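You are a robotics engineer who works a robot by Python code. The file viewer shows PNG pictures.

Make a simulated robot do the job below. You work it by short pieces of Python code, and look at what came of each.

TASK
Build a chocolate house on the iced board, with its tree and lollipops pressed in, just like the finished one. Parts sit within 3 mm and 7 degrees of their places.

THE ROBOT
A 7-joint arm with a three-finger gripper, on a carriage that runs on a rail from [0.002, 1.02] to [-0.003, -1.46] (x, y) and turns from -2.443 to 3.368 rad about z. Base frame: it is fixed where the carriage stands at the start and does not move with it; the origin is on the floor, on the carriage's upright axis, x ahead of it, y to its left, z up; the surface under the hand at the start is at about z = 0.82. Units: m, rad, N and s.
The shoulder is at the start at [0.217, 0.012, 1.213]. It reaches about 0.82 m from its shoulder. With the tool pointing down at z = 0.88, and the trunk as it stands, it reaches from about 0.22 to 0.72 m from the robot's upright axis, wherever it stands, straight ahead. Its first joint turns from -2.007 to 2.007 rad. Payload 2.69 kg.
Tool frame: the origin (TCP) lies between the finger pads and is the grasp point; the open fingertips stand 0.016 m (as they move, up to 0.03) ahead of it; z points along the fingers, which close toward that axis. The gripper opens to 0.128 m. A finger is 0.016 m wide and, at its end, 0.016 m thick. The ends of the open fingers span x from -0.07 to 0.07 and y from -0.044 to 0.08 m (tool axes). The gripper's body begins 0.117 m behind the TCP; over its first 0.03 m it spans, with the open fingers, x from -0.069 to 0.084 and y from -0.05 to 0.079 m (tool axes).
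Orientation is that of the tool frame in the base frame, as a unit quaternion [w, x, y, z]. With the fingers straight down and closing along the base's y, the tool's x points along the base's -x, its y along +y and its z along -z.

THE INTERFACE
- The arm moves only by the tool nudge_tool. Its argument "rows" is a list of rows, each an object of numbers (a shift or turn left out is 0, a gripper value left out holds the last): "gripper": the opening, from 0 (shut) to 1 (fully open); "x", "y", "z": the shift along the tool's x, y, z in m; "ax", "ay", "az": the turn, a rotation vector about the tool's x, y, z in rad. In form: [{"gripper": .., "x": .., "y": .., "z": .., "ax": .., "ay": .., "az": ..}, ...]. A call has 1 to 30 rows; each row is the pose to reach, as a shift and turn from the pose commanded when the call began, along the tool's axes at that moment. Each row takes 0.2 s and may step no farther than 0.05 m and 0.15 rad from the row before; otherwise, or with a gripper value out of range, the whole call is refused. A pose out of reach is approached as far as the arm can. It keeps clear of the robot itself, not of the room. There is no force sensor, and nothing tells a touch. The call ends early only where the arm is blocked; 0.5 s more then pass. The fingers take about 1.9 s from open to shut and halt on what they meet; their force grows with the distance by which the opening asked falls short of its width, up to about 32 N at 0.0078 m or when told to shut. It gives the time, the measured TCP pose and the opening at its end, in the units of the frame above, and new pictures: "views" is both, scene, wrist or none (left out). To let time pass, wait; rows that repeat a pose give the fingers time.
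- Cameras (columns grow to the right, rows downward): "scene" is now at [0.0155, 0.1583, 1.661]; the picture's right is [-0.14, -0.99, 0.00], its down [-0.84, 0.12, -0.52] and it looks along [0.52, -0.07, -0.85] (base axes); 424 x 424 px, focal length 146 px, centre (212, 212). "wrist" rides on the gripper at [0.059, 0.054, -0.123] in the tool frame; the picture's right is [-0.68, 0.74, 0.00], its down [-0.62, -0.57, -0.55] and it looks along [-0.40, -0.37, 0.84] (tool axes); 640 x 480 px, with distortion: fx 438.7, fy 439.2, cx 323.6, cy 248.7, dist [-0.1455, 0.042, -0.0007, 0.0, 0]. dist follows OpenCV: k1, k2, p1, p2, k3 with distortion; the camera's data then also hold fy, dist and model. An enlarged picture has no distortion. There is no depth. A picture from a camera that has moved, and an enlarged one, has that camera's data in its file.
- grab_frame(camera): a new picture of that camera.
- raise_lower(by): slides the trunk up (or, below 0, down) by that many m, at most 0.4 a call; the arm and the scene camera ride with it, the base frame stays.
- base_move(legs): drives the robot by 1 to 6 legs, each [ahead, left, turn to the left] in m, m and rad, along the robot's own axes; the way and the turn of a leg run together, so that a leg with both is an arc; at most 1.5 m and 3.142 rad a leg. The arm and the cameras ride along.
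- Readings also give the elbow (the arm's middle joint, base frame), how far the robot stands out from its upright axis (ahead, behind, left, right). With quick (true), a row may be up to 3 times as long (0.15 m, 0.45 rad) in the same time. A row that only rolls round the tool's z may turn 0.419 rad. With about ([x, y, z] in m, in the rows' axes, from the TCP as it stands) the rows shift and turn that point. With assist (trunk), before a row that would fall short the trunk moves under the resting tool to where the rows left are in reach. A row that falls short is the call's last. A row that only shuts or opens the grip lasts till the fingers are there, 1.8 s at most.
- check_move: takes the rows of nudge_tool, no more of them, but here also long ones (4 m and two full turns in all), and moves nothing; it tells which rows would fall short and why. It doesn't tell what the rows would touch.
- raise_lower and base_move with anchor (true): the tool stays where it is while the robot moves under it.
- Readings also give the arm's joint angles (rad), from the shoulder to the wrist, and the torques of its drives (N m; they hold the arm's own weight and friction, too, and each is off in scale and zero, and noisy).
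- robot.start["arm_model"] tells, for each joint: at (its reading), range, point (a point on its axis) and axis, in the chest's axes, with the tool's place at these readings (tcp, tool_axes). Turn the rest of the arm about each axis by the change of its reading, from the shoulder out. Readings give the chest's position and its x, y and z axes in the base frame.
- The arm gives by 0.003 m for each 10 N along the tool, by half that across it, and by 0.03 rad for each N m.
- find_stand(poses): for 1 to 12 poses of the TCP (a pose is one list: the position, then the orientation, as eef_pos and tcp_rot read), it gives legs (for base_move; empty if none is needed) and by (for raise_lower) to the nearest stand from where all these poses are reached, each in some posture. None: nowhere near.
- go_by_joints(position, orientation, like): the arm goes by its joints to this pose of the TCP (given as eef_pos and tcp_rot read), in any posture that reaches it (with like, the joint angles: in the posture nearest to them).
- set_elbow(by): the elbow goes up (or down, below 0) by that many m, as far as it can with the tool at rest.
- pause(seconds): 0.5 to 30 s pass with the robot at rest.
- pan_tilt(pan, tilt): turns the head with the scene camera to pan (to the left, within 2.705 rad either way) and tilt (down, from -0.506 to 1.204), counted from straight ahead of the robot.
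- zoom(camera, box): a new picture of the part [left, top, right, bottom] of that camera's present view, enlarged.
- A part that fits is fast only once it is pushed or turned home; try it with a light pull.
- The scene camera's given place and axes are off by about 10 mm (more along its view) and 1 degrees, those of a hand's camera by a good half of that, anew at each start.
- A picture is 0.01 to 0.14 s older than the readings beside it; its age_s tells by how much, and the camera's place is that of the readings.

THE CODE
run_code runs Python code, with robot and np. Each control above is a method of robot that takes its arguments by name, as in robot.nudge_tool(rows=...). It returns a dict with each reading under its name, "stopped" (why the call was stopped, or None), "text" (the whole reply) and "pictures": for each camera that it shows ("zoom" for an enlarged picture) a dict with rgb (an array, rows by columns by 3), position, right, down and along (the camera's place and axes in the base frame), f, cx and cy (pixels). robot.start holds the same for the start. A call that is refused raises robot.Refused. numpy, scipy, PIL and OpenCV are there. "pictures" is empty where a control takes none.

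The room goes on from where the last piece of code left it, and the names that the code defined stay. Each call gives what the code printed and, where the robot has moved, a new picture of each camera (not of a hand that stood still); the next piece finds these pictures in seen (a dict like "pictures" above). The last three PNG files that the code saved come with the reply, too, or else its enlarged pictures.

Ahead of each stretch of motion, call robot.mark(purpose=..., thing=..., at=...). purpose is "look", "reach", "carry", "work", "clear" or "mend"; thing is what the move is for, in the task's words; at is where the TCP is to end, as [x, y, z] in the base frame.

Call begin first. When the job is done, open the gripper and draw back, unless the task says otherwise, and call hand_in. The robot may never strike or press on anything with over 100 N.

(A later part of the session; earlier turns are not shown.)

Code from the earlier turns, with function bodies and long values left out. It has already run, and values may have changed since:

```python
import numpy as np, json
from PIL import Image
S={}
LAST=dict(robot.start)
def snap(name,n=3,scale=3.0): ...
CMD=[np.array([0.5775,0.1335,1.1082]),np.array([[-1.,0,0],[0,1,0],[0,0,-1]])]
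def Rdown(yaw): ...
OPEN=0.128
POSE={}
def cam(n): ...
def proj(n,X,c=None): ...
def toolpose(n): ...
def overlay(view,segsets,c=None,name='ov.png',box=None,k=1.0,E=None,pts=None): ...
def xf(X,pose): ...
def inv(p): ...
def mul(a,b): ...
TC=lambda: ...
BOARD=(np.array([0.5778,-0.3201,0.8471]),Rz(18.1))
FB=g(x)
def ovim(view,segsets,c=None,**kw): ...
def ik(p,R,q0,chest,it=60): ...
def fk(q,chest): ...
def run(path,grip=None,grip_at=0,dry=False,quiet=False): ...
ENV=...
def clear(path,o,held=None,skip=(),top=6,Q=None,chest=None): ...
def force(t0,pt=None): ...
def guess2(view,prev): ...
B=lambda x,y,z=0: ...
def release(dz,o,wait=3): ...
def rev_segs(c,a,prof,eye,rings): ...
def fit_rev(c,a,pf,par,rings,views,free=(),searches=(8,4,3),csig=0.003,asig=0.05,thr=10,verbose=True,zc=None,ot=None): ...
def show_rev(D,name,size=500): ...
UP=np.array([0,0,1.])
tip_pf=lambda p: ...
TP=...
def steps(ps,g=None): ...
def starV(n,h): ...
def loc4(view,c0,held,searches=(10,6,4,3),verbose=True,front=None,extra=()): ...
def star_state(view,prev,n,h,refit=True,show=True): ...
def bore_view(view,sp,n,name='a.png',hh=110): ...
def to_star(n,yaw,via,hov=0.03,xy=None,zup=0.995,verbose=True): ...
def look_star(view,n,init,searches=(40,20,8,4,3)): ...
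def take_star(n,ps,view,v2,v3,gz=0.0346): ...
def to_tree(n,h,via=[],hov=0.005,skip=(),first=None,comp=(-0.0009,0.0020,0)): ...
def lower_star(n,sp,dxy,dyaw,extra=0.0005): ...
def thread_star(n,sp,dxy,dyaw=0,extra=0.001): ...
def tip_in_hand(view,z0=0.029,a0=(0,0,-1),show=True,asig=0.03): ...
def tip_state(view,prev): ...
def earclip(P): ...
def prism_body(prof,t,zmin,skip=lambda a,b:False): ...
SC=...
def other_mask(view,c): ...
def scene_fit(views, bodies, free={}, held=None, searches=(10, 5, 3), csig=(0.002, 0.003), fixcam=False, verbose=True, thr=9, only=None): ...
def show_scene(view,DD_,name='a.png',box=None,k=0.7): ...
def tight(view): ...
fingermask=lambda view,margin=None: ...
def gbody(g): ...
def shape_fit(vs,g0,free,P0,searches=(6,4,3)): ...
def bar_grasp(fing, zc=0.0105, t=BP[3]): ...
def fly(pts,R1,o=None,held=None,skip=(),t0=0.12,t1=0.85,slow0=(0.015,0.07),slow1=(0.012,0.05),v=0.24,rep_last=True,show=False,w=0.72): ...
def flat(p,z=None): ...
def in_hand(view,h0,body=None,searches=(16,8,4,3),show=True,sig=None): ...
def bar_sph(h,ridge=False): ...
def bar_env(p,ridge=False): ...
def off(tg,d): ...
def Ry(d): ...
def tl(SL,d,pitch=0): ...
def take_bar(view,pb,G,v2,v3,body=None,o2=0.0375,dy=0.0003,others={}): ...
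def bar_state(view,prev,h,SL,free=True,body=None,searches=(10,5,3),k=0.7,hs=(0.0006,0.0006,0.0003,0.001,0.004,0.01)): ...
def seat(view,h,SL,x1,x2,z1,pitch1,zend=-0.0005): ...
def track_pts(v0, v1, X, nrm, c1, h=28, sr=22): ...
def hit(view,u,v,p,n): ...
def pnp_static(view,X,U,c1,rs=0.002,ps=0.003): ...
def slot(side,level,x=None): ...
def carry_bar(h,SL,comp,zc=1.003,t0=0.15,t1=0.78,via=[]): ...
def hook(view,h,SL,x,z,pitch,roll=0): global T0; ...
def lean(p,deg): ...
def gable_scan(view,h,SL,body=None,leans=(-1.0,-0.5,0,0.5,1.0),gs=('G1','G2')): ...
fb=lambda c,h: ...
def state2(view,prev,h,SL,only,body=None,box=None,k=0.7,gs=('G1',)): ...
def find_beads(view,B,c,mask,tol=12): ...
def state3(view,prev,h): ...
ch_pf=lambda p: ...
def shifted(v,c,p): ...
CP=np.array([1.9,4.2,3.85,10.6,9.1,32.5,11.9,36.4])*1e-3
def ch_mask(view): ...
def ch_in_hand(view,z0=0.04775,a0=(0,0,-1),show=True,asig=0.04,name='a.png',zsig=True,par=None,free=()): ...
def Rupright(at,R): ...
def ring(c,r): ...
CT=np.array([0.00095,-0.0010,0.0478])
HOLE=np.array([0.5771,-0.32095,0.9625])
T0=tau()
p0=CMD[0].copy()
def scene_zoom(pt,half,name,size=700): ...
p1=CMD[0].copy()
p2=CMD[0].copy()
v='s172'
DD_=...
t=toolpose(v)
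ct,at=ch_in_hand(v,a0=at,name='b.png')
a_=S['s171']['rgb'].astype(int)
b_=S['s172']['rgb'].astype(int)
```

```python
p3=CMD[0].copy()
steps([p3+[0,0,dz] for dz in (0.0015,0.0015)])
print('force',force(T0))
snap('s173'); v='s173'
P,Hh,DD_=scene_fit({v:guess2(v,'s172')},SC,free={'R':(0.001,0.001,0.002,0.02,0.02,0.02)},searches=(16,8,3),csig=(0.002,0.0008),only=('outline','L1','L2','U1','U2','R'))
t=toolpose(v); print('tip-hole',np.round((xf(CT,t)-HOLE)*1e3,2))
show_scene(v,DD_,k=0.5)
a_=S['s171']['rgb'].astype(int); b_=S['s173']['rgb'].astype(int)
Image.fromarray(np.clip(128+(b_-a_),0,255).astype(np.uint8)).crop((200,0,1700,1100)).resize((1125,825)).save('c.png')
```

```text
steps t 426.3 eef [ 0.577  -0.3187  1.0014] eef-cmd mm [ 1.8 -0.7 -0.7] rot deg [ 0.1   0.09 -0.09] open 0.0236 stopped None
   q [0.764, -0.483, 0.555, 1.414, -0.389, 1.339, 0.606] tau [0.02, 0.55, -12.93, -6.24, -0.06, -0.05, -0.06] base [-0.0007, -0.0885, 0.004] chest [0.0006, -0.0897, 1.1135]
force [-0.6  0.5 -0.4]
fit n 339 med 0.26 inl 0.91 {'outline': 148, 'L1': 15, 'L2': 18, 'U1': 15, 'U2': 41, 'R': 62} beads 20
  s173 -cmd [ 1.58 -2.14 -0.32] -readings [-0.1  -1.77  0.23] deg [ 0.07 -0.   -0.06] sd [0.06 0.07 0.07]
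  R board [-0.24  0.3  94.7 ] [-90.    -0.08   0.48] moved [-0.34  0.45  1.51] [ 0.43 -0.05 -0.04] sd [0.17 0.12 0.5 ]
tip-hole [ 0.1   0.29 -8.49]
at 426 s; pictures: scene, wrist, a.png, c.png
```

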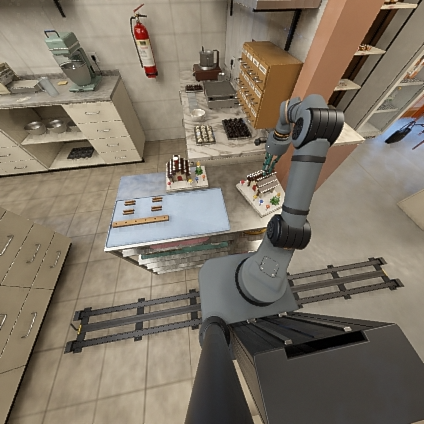

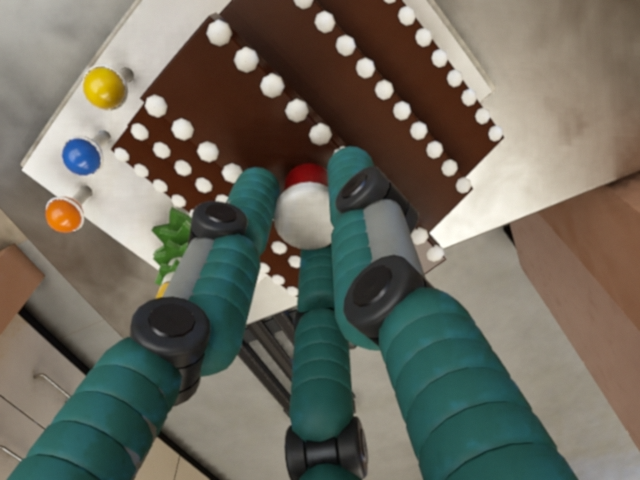

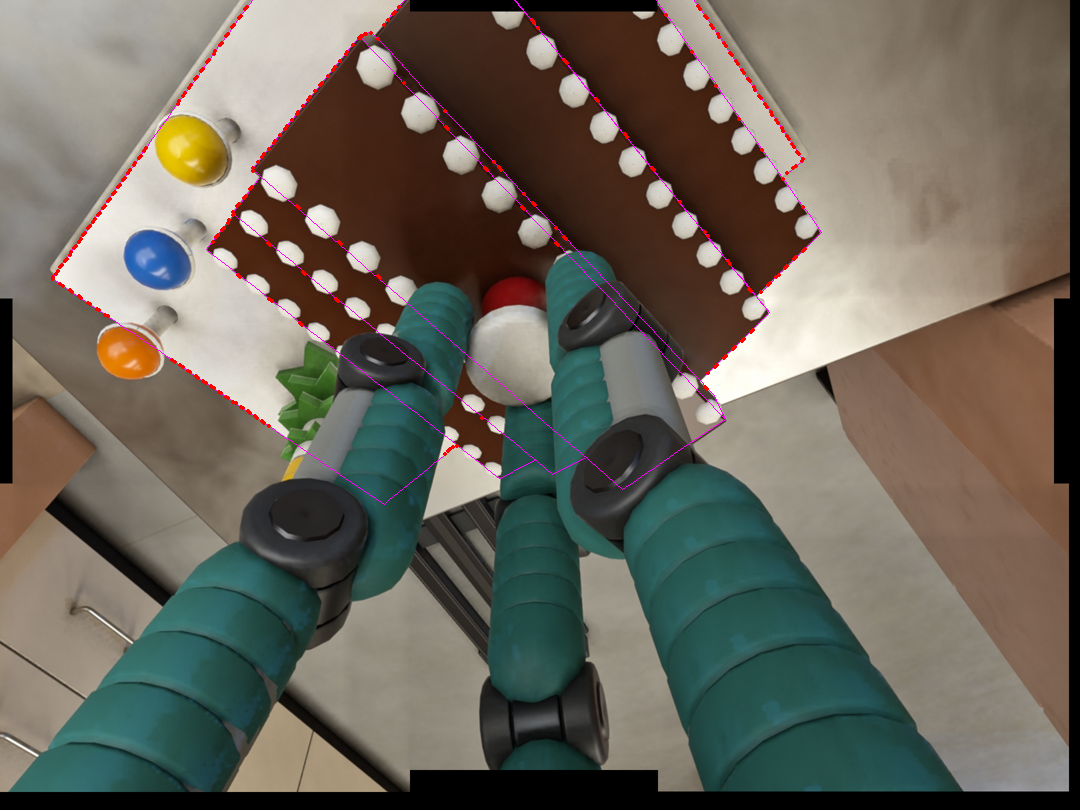

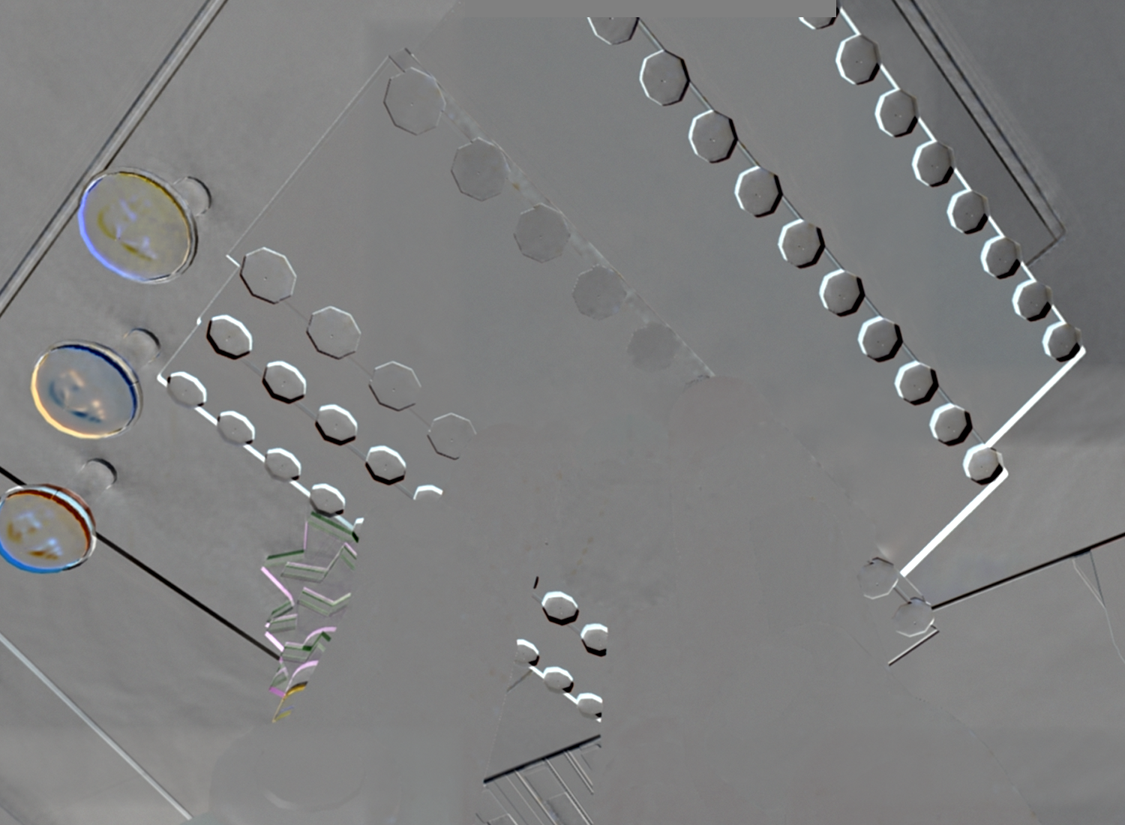

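```python
robot.mark(purpose='clear',thing='chimney',at=[0.577,-0.319,1.08])
release(-0.0029,0.037,3)
snap('s174'); v='s174'
P,Hh,DD_=scene_fit({v:guess2(v,'s173')},SC,free={k:(0.001,0.001,0.001,0.01,0.01,0.01) for k in('R','U1','U2','L1','L2')},searches=(16,8,3),csig=(0.002,0.0008),only=('outline','L1','L2','U1','U2','R'))
show_scene(v,DD_,k=0.5)
H2=xf([0,0,0.0226],P['R'])
c,a,p,D=fit_rev(H2-[0,0,0.0106],UP,ch_pf,CP,(3,5,6),{v:(cam(v),ch_mask(v))},searches=(12,5,3),csig=0.001,asig=0.02)
show_rev(D,'b.png',700); print('chimney body bottom in board',np.round(xf(c+a*0.0106,inv(BOARD))*1e3,2),'tilt',np.degrees(a[:2]).round(2))
```

```text
open t 427.8 eef [ 0.5766 -0.3184  0.9989] eef-cmd mm [ 1.4 -0.4 -0.3] rot deg [ 0.19  0.03 -0.09] open 0.0372 stopped None
   q [0.764, -0.483, 0.559, 1.415, -0.386, 1.333, 0.607] tau [0.37, 0.27, -12.83, -5.67, 0.01, -0.09, -0.03] base [-0.0007, -0.0885, 0.004] chest [0.0005, -0.0897, 1.1135]
fit n 349 med 0.14 inl 0.97 {'outline': 166, 'L1': 13, 'L2': 18, 'U1': 13, 'U2': 39, 'R': 56} beads 22
  s174 -cmd [ 1.59 -2.06  0.69] -readings [ 0.41 -1.76  1.07] deg [ 0.13  0.02 -0.1 ] sd [0.12 0.13 0.09]
  R board [-0.24  0.26 92.89] [-90.05   0.33   0.23] moved [-0.29  0.45 -0.31] [ 0.18  0.36 -0.09] sd [0.16 0.13 0.33]
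  U1 board [-17.5    0.14  72.7 ] [90.08  0.04 -0.06] moved [0.04 0.2  0.24] [ 0.14  0.18 -0.06] sd [0.09 0.2  0.33]
  U2 board [15.89  0.05 72.57] [-90.05  -0.08   0.29] moved [0.19 0.12 0.31] [ 0.23 -0.08 -0.04] sd [0.11 0.13 0.36]
  L1 board [-44.1    0.54  52.53] [89.84 -0.16  0.62] moved [0.   0.22 0.13] [-0.    0.04  0.03] sd [0.1  0.52 0.86]
  L2 board [42.86 -0.31 51.7 ] [-89.89  -0.28   0.13] moved [ 0.14 -0.21  0.05] [ 0.06 -0.04 -0.01] sd [0.53 0.15 0.87]
n 182 med 0.72 c [ 577.67 -320.33  952.2 ] a [-0.0057 -0.0135  0.9999] sd [0.1  0.1  0.17 0.11 0.1 ] 
chimney body bottom in board [ -0.27   0.32 116.03] tilt [-0.32 -0.77]
at 428 s; pictures: scene, wrist, a.png, b.png
```

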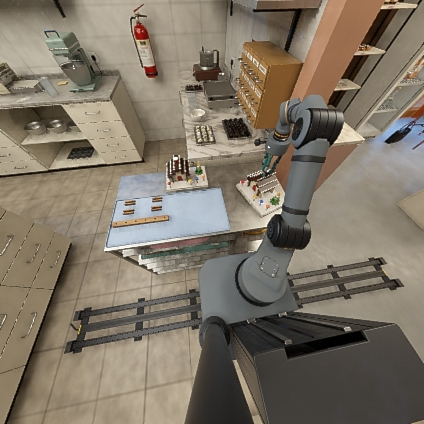

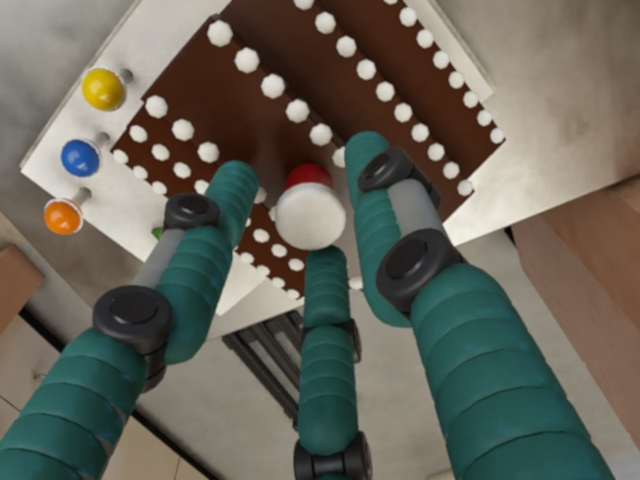

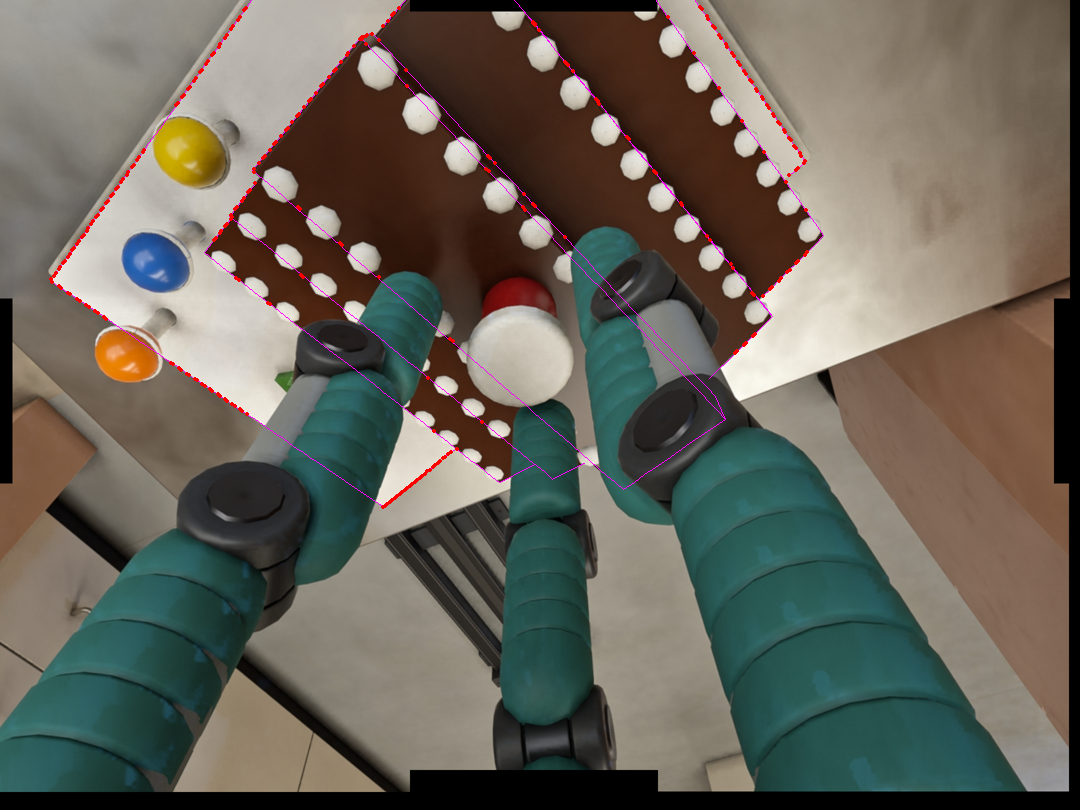

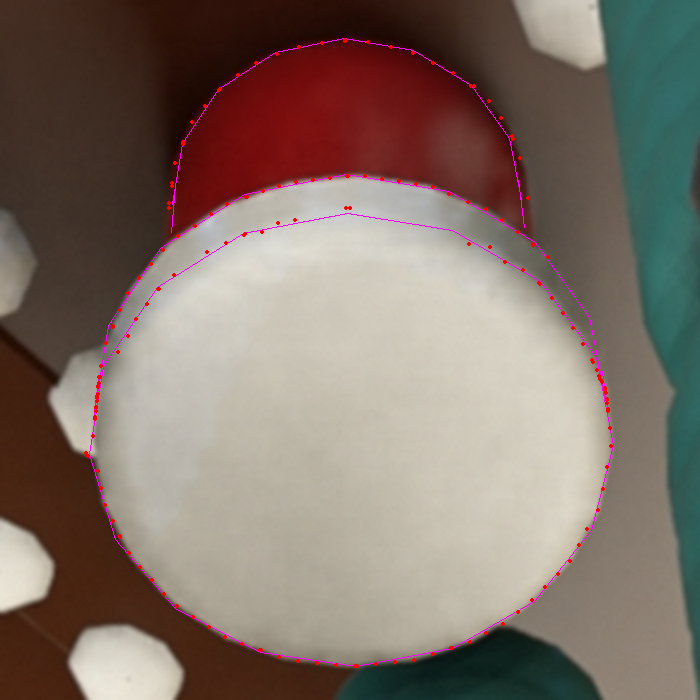

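```python
ENV['chim2']=('c',np.array([0.5775,-0.3205,0.9757]),np.array([0.012,0.013]),None)
p0=CMD[0].copy()
robot.mark(purpose='clear',thing='chimney',at=[0.51,-0.20,1.08])
path=fly([(p0[0],p0[1],1.07,0.035),(0.51,-0.20,1.08)],Rdown(-72),o=0.0372,show=True,t0=0.25,slow0=(0.025,0.08),rep_last=False)
k=next(i for i,(p,R) in enumerate(path) if p[2]>1.055); print(k); clear(path[k-1:],0.128)
```

```text
10 rows; every row is in reach | my ik err 0.0 end q [ 0.66 -0.62  0.2   1.64 -0.46  1.55  0.76] min|q6| 1.35 margin 0.52 max step [0.02 0.04 0.06 0.08 0.04 0.11 0.06]
  clear: hand-chim2 5 (row 0, z17), hand-Rr 12 (row 0, z22), hand-g1_2 29 (row 0, z22), hand-g-1_2 33 (row 0, z22), hand-U1 33 (row 0, z22), hand-U2 35 (row 0, z22), hand-g1_1 49 (row 0, z22), hand-g-1_1 51 (row 0, z22)
[[575, -318, 1006], [575, -318, 1021], [575, -318, 1041], [569, -306, 1066], [556, -283, 1073], [543, -259, 1075], [529, -234, 1077], [518, -215, 1079], [513, -205, 1080], [510, -200, 1080]]
3
  clear: hand-Rr 61 (row 0, z8), hand-chim2 65 (row 0, z8), hand-g1_2 79 (row 0, z8), hand-U1 79 (row 0, z8), hand-g-1_2 81 (row 0, z8), hand-U2 87 (row 0, z8)
at 428 s; pictures: scene, wrist
```

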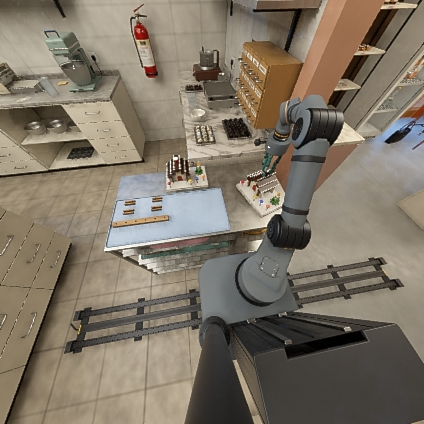

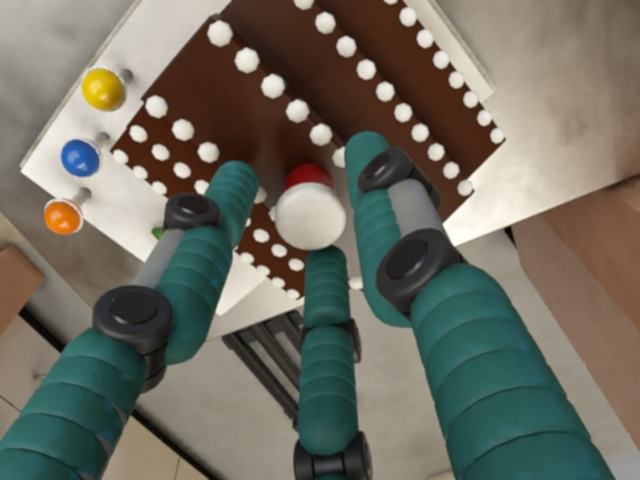

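```python
sc=seen['scene']; cp=np.array(sc['position']); print(cp)
CH=np.array(LAST['chest position']); q0=np.array(LAST['joint angles'])
pts={'house':B(0,0,80),'tree':np.array([0.4596,-0.3715,0.89]),'orange':np.array([0.4134,-0.3044,0.88]),'red':np.array([0.612,-0.2147,0.88]),'chim':np.array([0.5775,-0.3205,0.98])}
def segd(a,b,c,d):
    P=np.linspace(a,b,40); Q=np.linspace(c,d,40); return np.linalg.norm(P[:,None]-Q[None],axis=2).min()
for e in [(0.51,-0.20,1.08),(0.56,-0.17,1.08),(0.56,-0.22,1.10),(0.60,-0.2,1.10),(0.54,-0.25,1.12)]:
    e=np.array(e); R=Rdown(-72); q,err=ik(e,R,q0,CH); J=fk(q,CH)[2]; ch=[J[1][0],J[3][0],J[5][0],e]
    c=mul((e,R),TC())
    print(e,'err',round(err,4),{k:(round(min(segd(cp,p,ch[i],ch[i+1]) for i in range(3)),3),(proj('s174',p[None],c)[0]/3).round().astype(int).tolist()) for k,p in pts.items()})
```

```text
[0.0151 0.0669 1.5415]
[ 0.51 -0.2   1.08] err 0.0 {'house': (np.float64(0.068), [514, 243]), 'tree': (np.float64(0.038), [386, 316]), 'orange': (np.float64(0.055), [305, 271]), 'red': (np.float64(0.078), [505, 60]), 'chim': (np.float64(0.061), [539, 286])}
[ 0.56 -0.17  1.08] err 0.0 {'house': (np.float64(0.056), [459, 298]), 'tree': (np.float64(0.015), [350, 355]), 'orange': (np.float64(0.033), [273, 314]), 'red': (np.float64(0.096), [447, 135]), 'chim': (np.float64(0.052), [473, 346])}
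[ 0.56 -0.22  1.1 ] err 0.0 {'house': (np.float64(0.07), [433, 233]), 'tree': (np.float64(0.022), [327, 305]), 'orange': (np.float64(0.042), [248, 261]), 'red': (np.float64(0.127), [419, 61]), 'chim': (np.float64(0.065), [444, 272])}
[ 0.6 -0.2  1.1] err 0.0 {'house': (np.float64(0.045), [394, 272]), 'tree': (np.float64(0.008), [300, 333]), 'orange': (np.float64(0.021), [224, 293]), 'red': (np.float64(0.105), [378, 113]), 'chim': (np.float64(0.039), [398, 314])}
[ 0.54 -0.25  1.12] err 0.0 {'house': (np.float64(0.084), [442, 177]), 'tree': (np.float64(0.035), [333, 261]), 'orange': (np.float64(0.053), [254, 216]), 'red': (np.float64(0.14), [427, 0]), 'chim': (np.float64(0.073), [453, 208])}
at 428 s; pictures: none, as the robot has not moved
```

```python
robot.mark(purpose='clear',thing='chimney',at=[0.58,-0.19,1.09])
path=fly([(p0[0],p0[1],1.075,0.035),(0.58,-0.19,1.09)],Rdown(-72),o=0.0372,show=True,t0=0.25,slow0=(0.025,0.08),rep_last=False)
k=next(i for i,(p,R) in enumerate(path) if p[2]>1.055); print(k); clear(path[k-1:],0.128)
run(path,grip=OPEN,grip_at=k)
snap('s175'); v='s175'
Image.fromarray(S[v]['rgb']).resize((1600,1200),Image.BICUBIC).save('a.png')
z=scene_zoom(B(-40,0,50),34,'b.png',900)
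z=scene_zoom(np.array([0.75,0.13,0.9]),34,'c.png',900)
```

```text
9 rows; every row is in reach | my ik err 0.0 end q [ 0.55 -0.51  0.43  1.25 -0.54  1.76  0.67] min|q6| 1.35 margin 0.74 max step [0.05 0.03 0.03 0.07 0.05 0.13 0.07]
  clear: hand-chim2 5 (row 0, z22), hand-Rr 13 (row 0, z22), hand-g1_2 30 (row 0, z22), hand-g-1_2 34 (row 0, z22), hand-U1 34 (row 0, z22), hand-U2 35 (row 0, z22), hand-g1_1 49 (row 0, z22), hand-g-1_1 52 (row 0, z22)
[[575, -318, 1007], [575, -318, 1023], [575, -318, 1044], [576, -309, 1068], [577, -273, 1080], [578, -233, 1085], [579, -208, 1088], [580, -197, 1089], [580, -190, 1090]]
3
  clear: hand-Rr 64 (row 0, z8), hand-chim2 68 (row 0, z8), hand-g1_2 82 (row 0, z8), hand-U1 83 (row 0, z8), hand-g-1_2 85 (row 0, z8), hand-U2 91 (row 0, z8)
run t 430.1 eef [ 0.5822 -0.1902  1.0902] eef-cmd mm [ 2.2 -0.2  0.2] rot deg [ 0.19 -0.13 -0.02] open 0.1282 stopped None
   q [0.525, -0.466, 0.426, 1.253, -0.539, 1.758, 0.656] tau [0.31, 0.33, -11.74, -5.95, 0.02, 0.09, -0.09] base [-0.0007, -0.0885, 0.004] chest [0.0005, -0.0897, 1.1135]
at 430 s; pictures: scene, wrist, a.png, b.png, c.png
```

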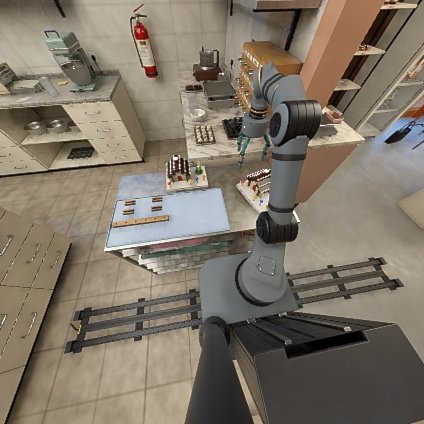

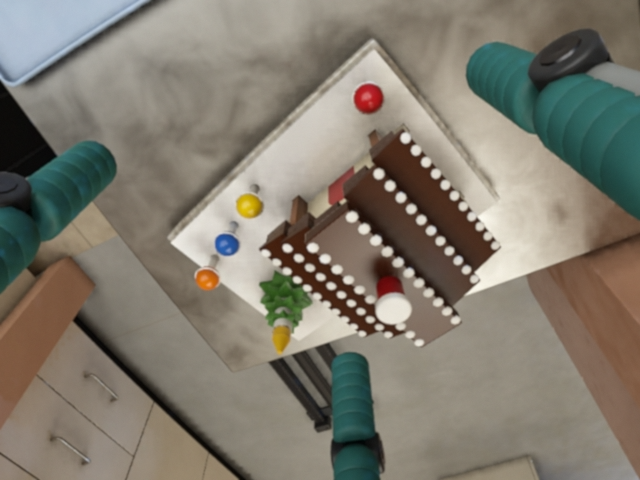

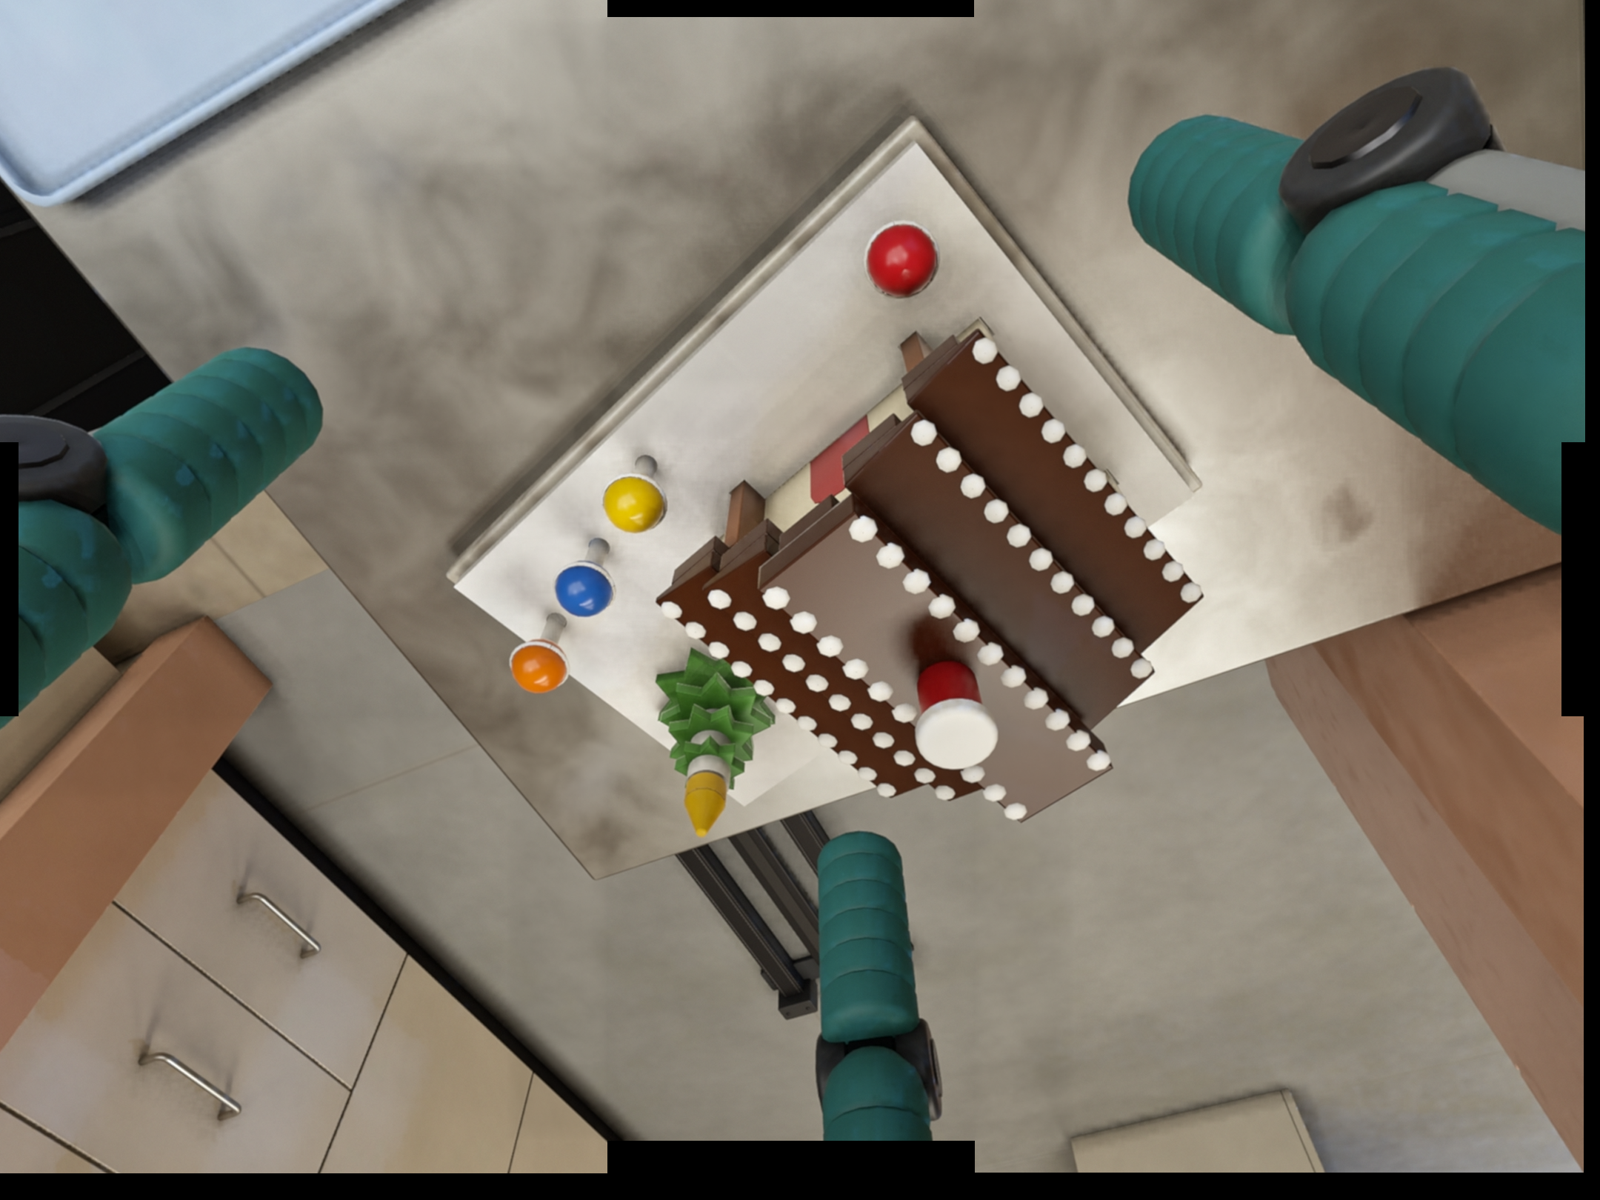

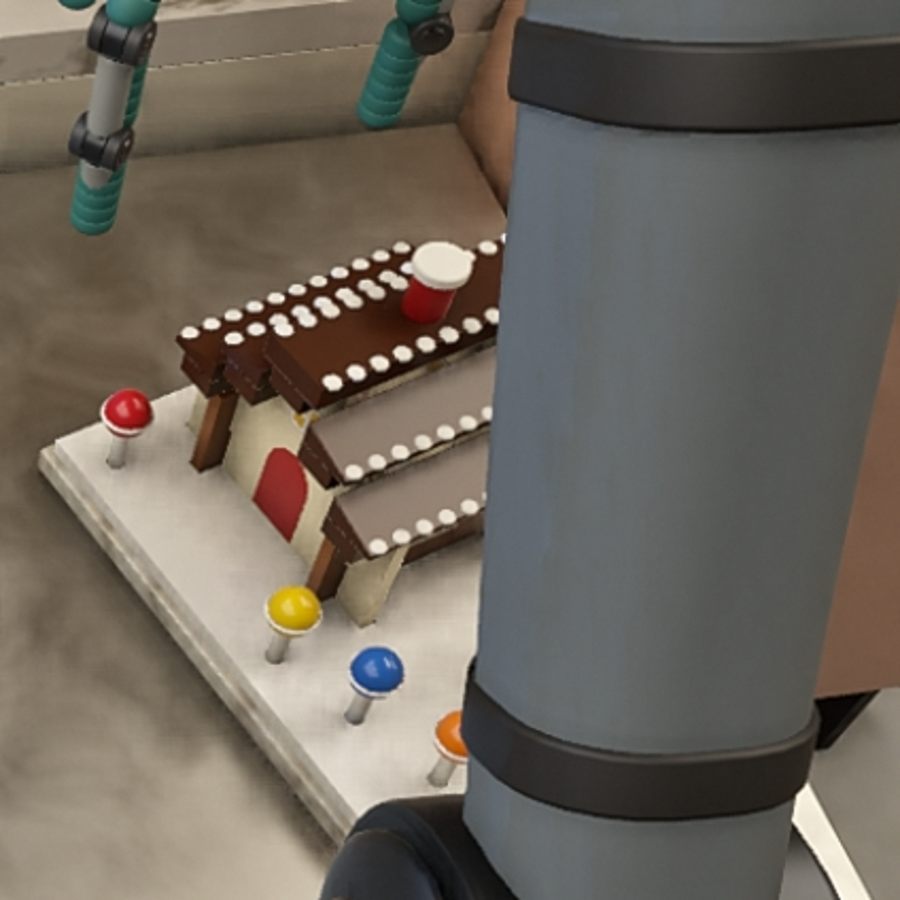

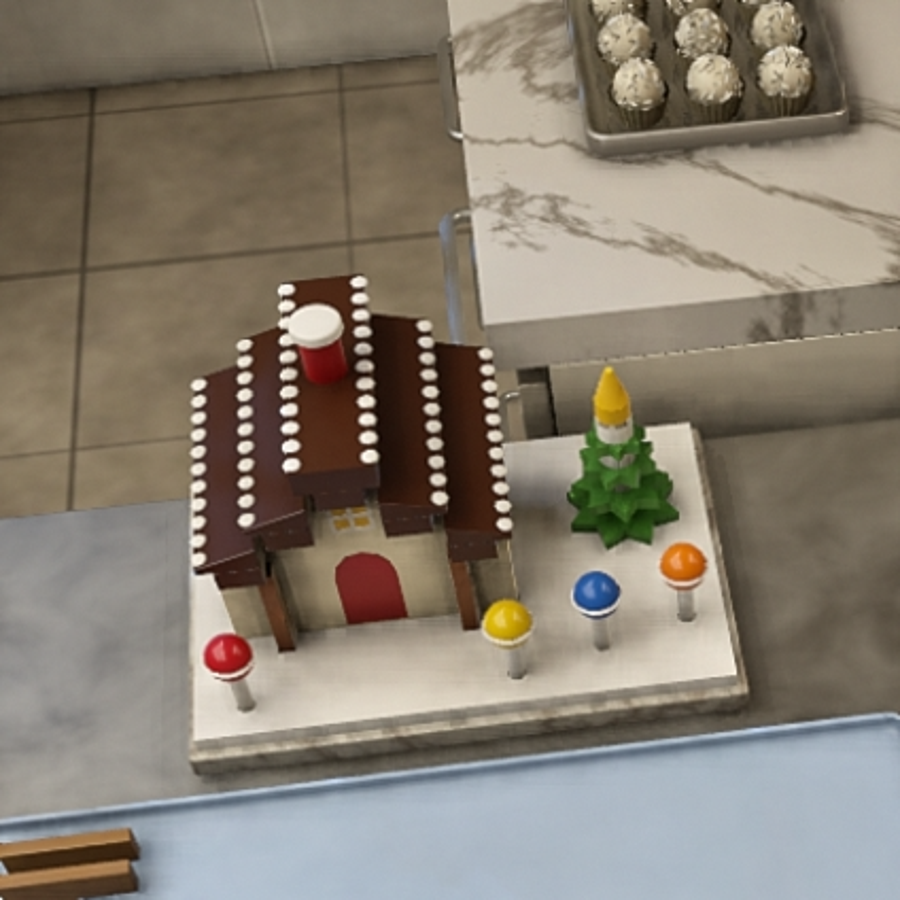

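```python
v='s175'
P,Hh,DD_=scene_fit({v:guess2(v,'s174')},SC,searches=(22,12,6),csig=(0.002,0.001),only=('outline','L1','L2','U1','U2','R'),verbose=False)
P,Hh,DD_=scene_fit({v:POSE[v]},SC,free={k:(0.001,0.001,0.001,0.01,0.01,0.01) for k in('R','U1','U2','L1','L2','G1','W1','W2')},searches=(6,3),csig=(0.002,0.001))
H2=xf([0,0,0.0226],P['R'])
c,a,p,D=fit_rev(H2-[0,0,0.0106],UP,ch_pf,CP,(3,5,6),{v:(cam(v),None)},searches=(12,5,3),csig=0.001,asig=0.02)
print('chimney body bottom in board',np.round(xf(c+a*0.0106,inv(BOARD))*1e3,2),'tilt',np.degrees(a[:2]).round(2))
c2,a2,p2_,D2=fit_rev(np.array([0.4596,-0.3715,0.8468+0.063]),UP,tip_pf,TP,(0,1,2),{v:(cam(v),None)},searches=(12,5,3),csig=0.001,asig=0.02)
print('tree tip bottom in board',np.round(xf(c2,inv(BOARD))*1e3,2),'tilt',np.degrees(a2[:2]).round(2))
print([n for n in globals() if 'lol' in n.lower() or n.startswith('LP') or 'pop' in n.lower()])
# the finished model's lollipops, carried over to my board
segs=[]
for k in('yellow','red','blue','orange'):
    f=ENV['f_'+k][1]; b=xf(f,inv(FB)); m=xf(ENV[k][1],inv(BOARD)); print(k,'finished',np.round(b[:2]*1e3,1),'mine',np.round(m[:2]*1e3,1))
    segs.append(ring(np.r_[ENV[k][1][:2],0.8468],0.004))
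    for zz in (0.8805,): segs.append(ring(np.r_[ENV[k][1][:2],zz],0.0125))
overlay(v,[np.concatenate(segs+[d[2] for d in DD_]+[D[0][2],D2[0][2]])],cam(v),name='a.png',box=(560,120,1700,1160),k=1.2)
z=scene_zoom(np.array([0.55,0.22,0.83]),72,'b.png',1000)
```

```text
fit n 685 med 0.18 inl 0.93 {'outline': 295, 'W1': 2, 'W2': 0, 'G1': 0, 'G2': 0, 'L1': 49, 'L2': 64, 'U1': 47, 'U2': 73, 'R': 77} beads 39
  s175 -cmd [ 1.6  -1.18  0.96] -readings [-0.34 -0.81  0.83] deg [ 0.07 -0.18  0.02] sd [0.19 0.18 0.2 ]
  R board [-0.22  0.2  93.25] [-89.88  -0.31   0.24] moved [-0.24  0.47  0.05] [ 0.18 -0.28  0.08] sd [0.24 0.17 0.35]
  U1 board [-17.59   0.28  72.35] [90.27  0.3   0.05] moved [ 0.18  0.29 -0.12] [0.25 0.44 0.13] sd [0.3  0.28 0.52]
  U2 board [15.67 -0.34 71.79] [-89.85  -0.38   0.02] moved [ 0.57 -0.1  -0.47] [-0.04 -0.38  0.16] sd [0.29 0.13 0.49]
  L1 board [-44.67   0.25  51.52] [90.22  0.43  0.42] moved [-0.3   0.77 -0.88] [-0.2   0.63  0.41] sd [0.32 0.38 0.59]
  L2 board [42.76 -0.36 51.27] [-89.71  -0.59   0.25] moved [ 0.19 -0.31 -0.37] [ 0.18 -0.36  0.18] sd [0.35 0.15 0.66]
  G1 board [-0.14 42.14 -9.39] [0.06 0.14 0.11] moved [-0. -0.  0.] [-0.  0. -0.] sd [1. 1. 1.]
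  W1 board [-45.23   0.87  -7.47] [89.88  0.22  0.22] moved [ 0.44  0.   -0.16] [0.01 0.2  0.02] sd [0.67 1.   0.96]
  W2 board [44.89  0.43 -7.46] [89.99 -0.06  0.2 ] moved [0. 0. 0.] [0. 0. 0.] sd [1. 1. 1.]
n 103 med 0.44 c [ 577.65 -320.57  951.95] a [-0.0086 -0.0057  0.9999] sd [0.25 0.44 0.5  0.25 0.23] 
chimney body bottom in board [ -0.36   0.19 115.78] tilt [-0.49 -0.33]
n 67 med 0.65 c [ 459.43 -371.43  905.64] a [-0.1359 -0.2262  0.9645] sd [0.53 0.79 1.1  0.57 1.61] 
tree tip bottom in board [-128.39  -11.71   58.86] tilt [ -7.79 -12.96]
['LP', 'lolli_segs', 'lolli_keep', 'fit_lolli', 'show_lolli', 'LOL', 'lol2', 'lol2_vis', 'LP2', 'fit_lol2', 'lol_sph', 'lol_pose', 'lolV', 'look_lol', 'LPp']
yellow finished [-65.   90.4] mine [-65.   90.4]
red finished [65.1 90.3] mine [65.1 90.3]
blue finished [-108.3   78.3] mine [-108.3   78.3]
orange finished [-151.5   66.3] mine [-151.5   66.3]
at 430 s; pictures: a.png, b.png
```

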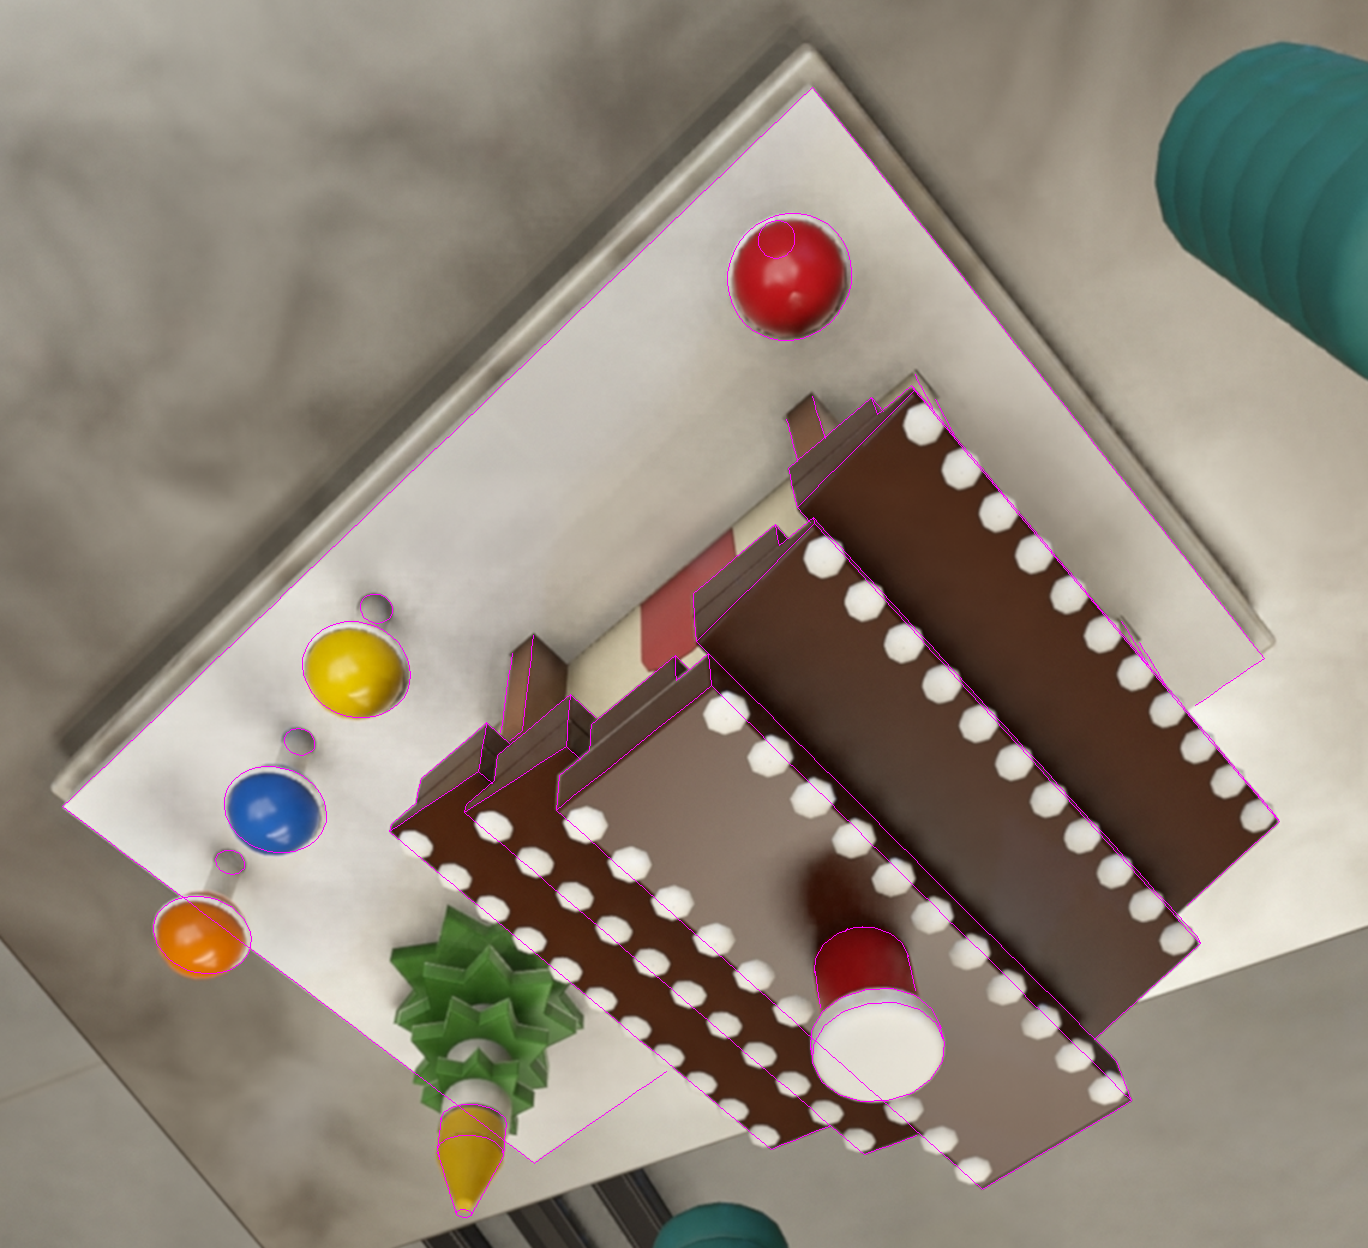

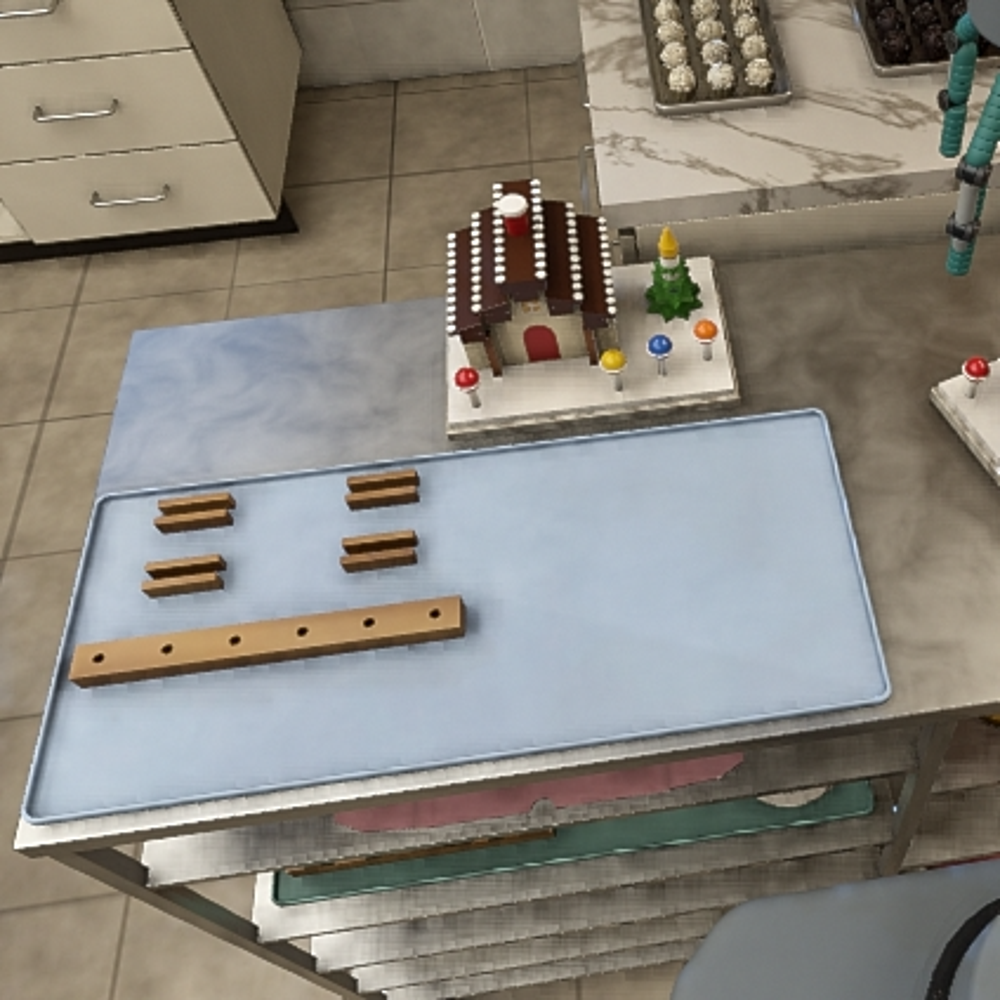

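```python
c0=np.array([0.4596,-0.3715,0.8468+0.063])
vs=['s175','s168']
sg=lambda v:rev_segs(c0,UP,tip_pf(TP),cam(v)[0],(0,1,2))
out=Image.new('RGB',(1400,700))
for i,v in enumerate(vs):
    u=proj(v,(c0+[0,0,0.005])[None],cam(v))[0]; h=130
    out.paste(ovim(v,[sg(v)],cam(v),box=(int(u[0]-h),int(u[1]-h),int(u[0]+h),int(u[1]+h)),k=700/2/h),(700*i,0))
out.save('a.png')
c2,a2,p2_,D2=fit_rev(c0,UP,tip_pf,TP,(0,1,2),{'s175':(cam('s175'),None),'s168':(cam('s168'),tight('s168'))},searches=(5,3),csig=0.001,asig=0.02)
print('tree tip bottom in board',np.round(xf(c2,inv(BOARD))*1e3,2),'tilt',np.degrees(a2[:2]).round(2), 'expected',np.round(xf(c0,inv(BOARD))*1e3,2))
show_rev(D2,'b.png',600)
```

```text
n 95 med 0.5 c [ 459.6  -371.3   908.09] a [-0.0157 -0.023   0.9996] sd [0.2  0.18 0.36 0.31 0.62] 
tree tip bottom in board [-128.19  -11.64   61.32] tilt [-0.9  -1.31] expected [-128.25  -11.83   63.03]
at 430 s; pictures: a.png, b.png
```

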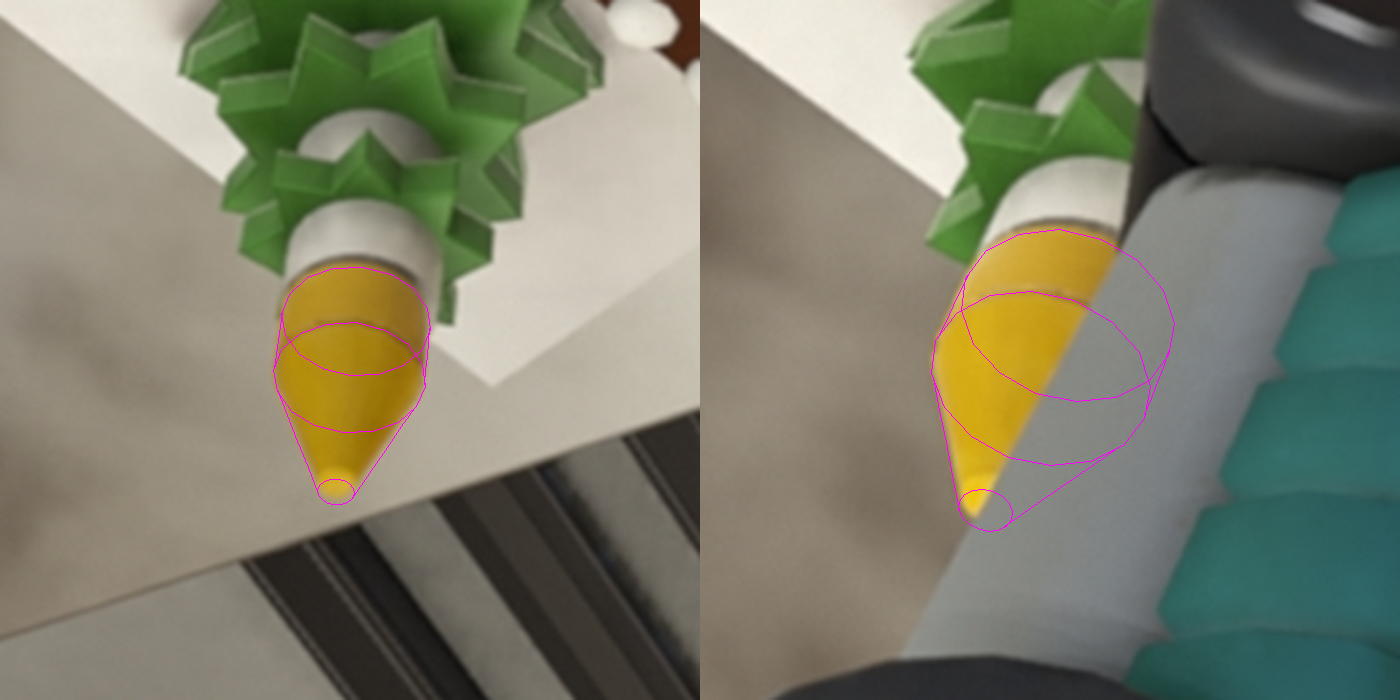

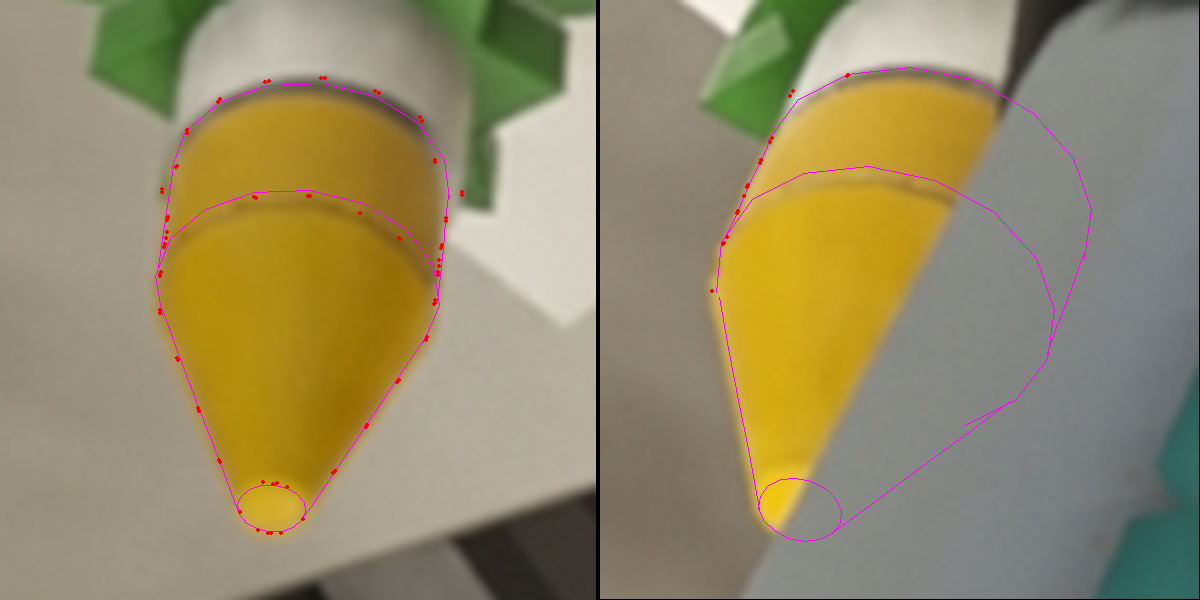

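Request:
hand_in()

```text
Handed in.
```

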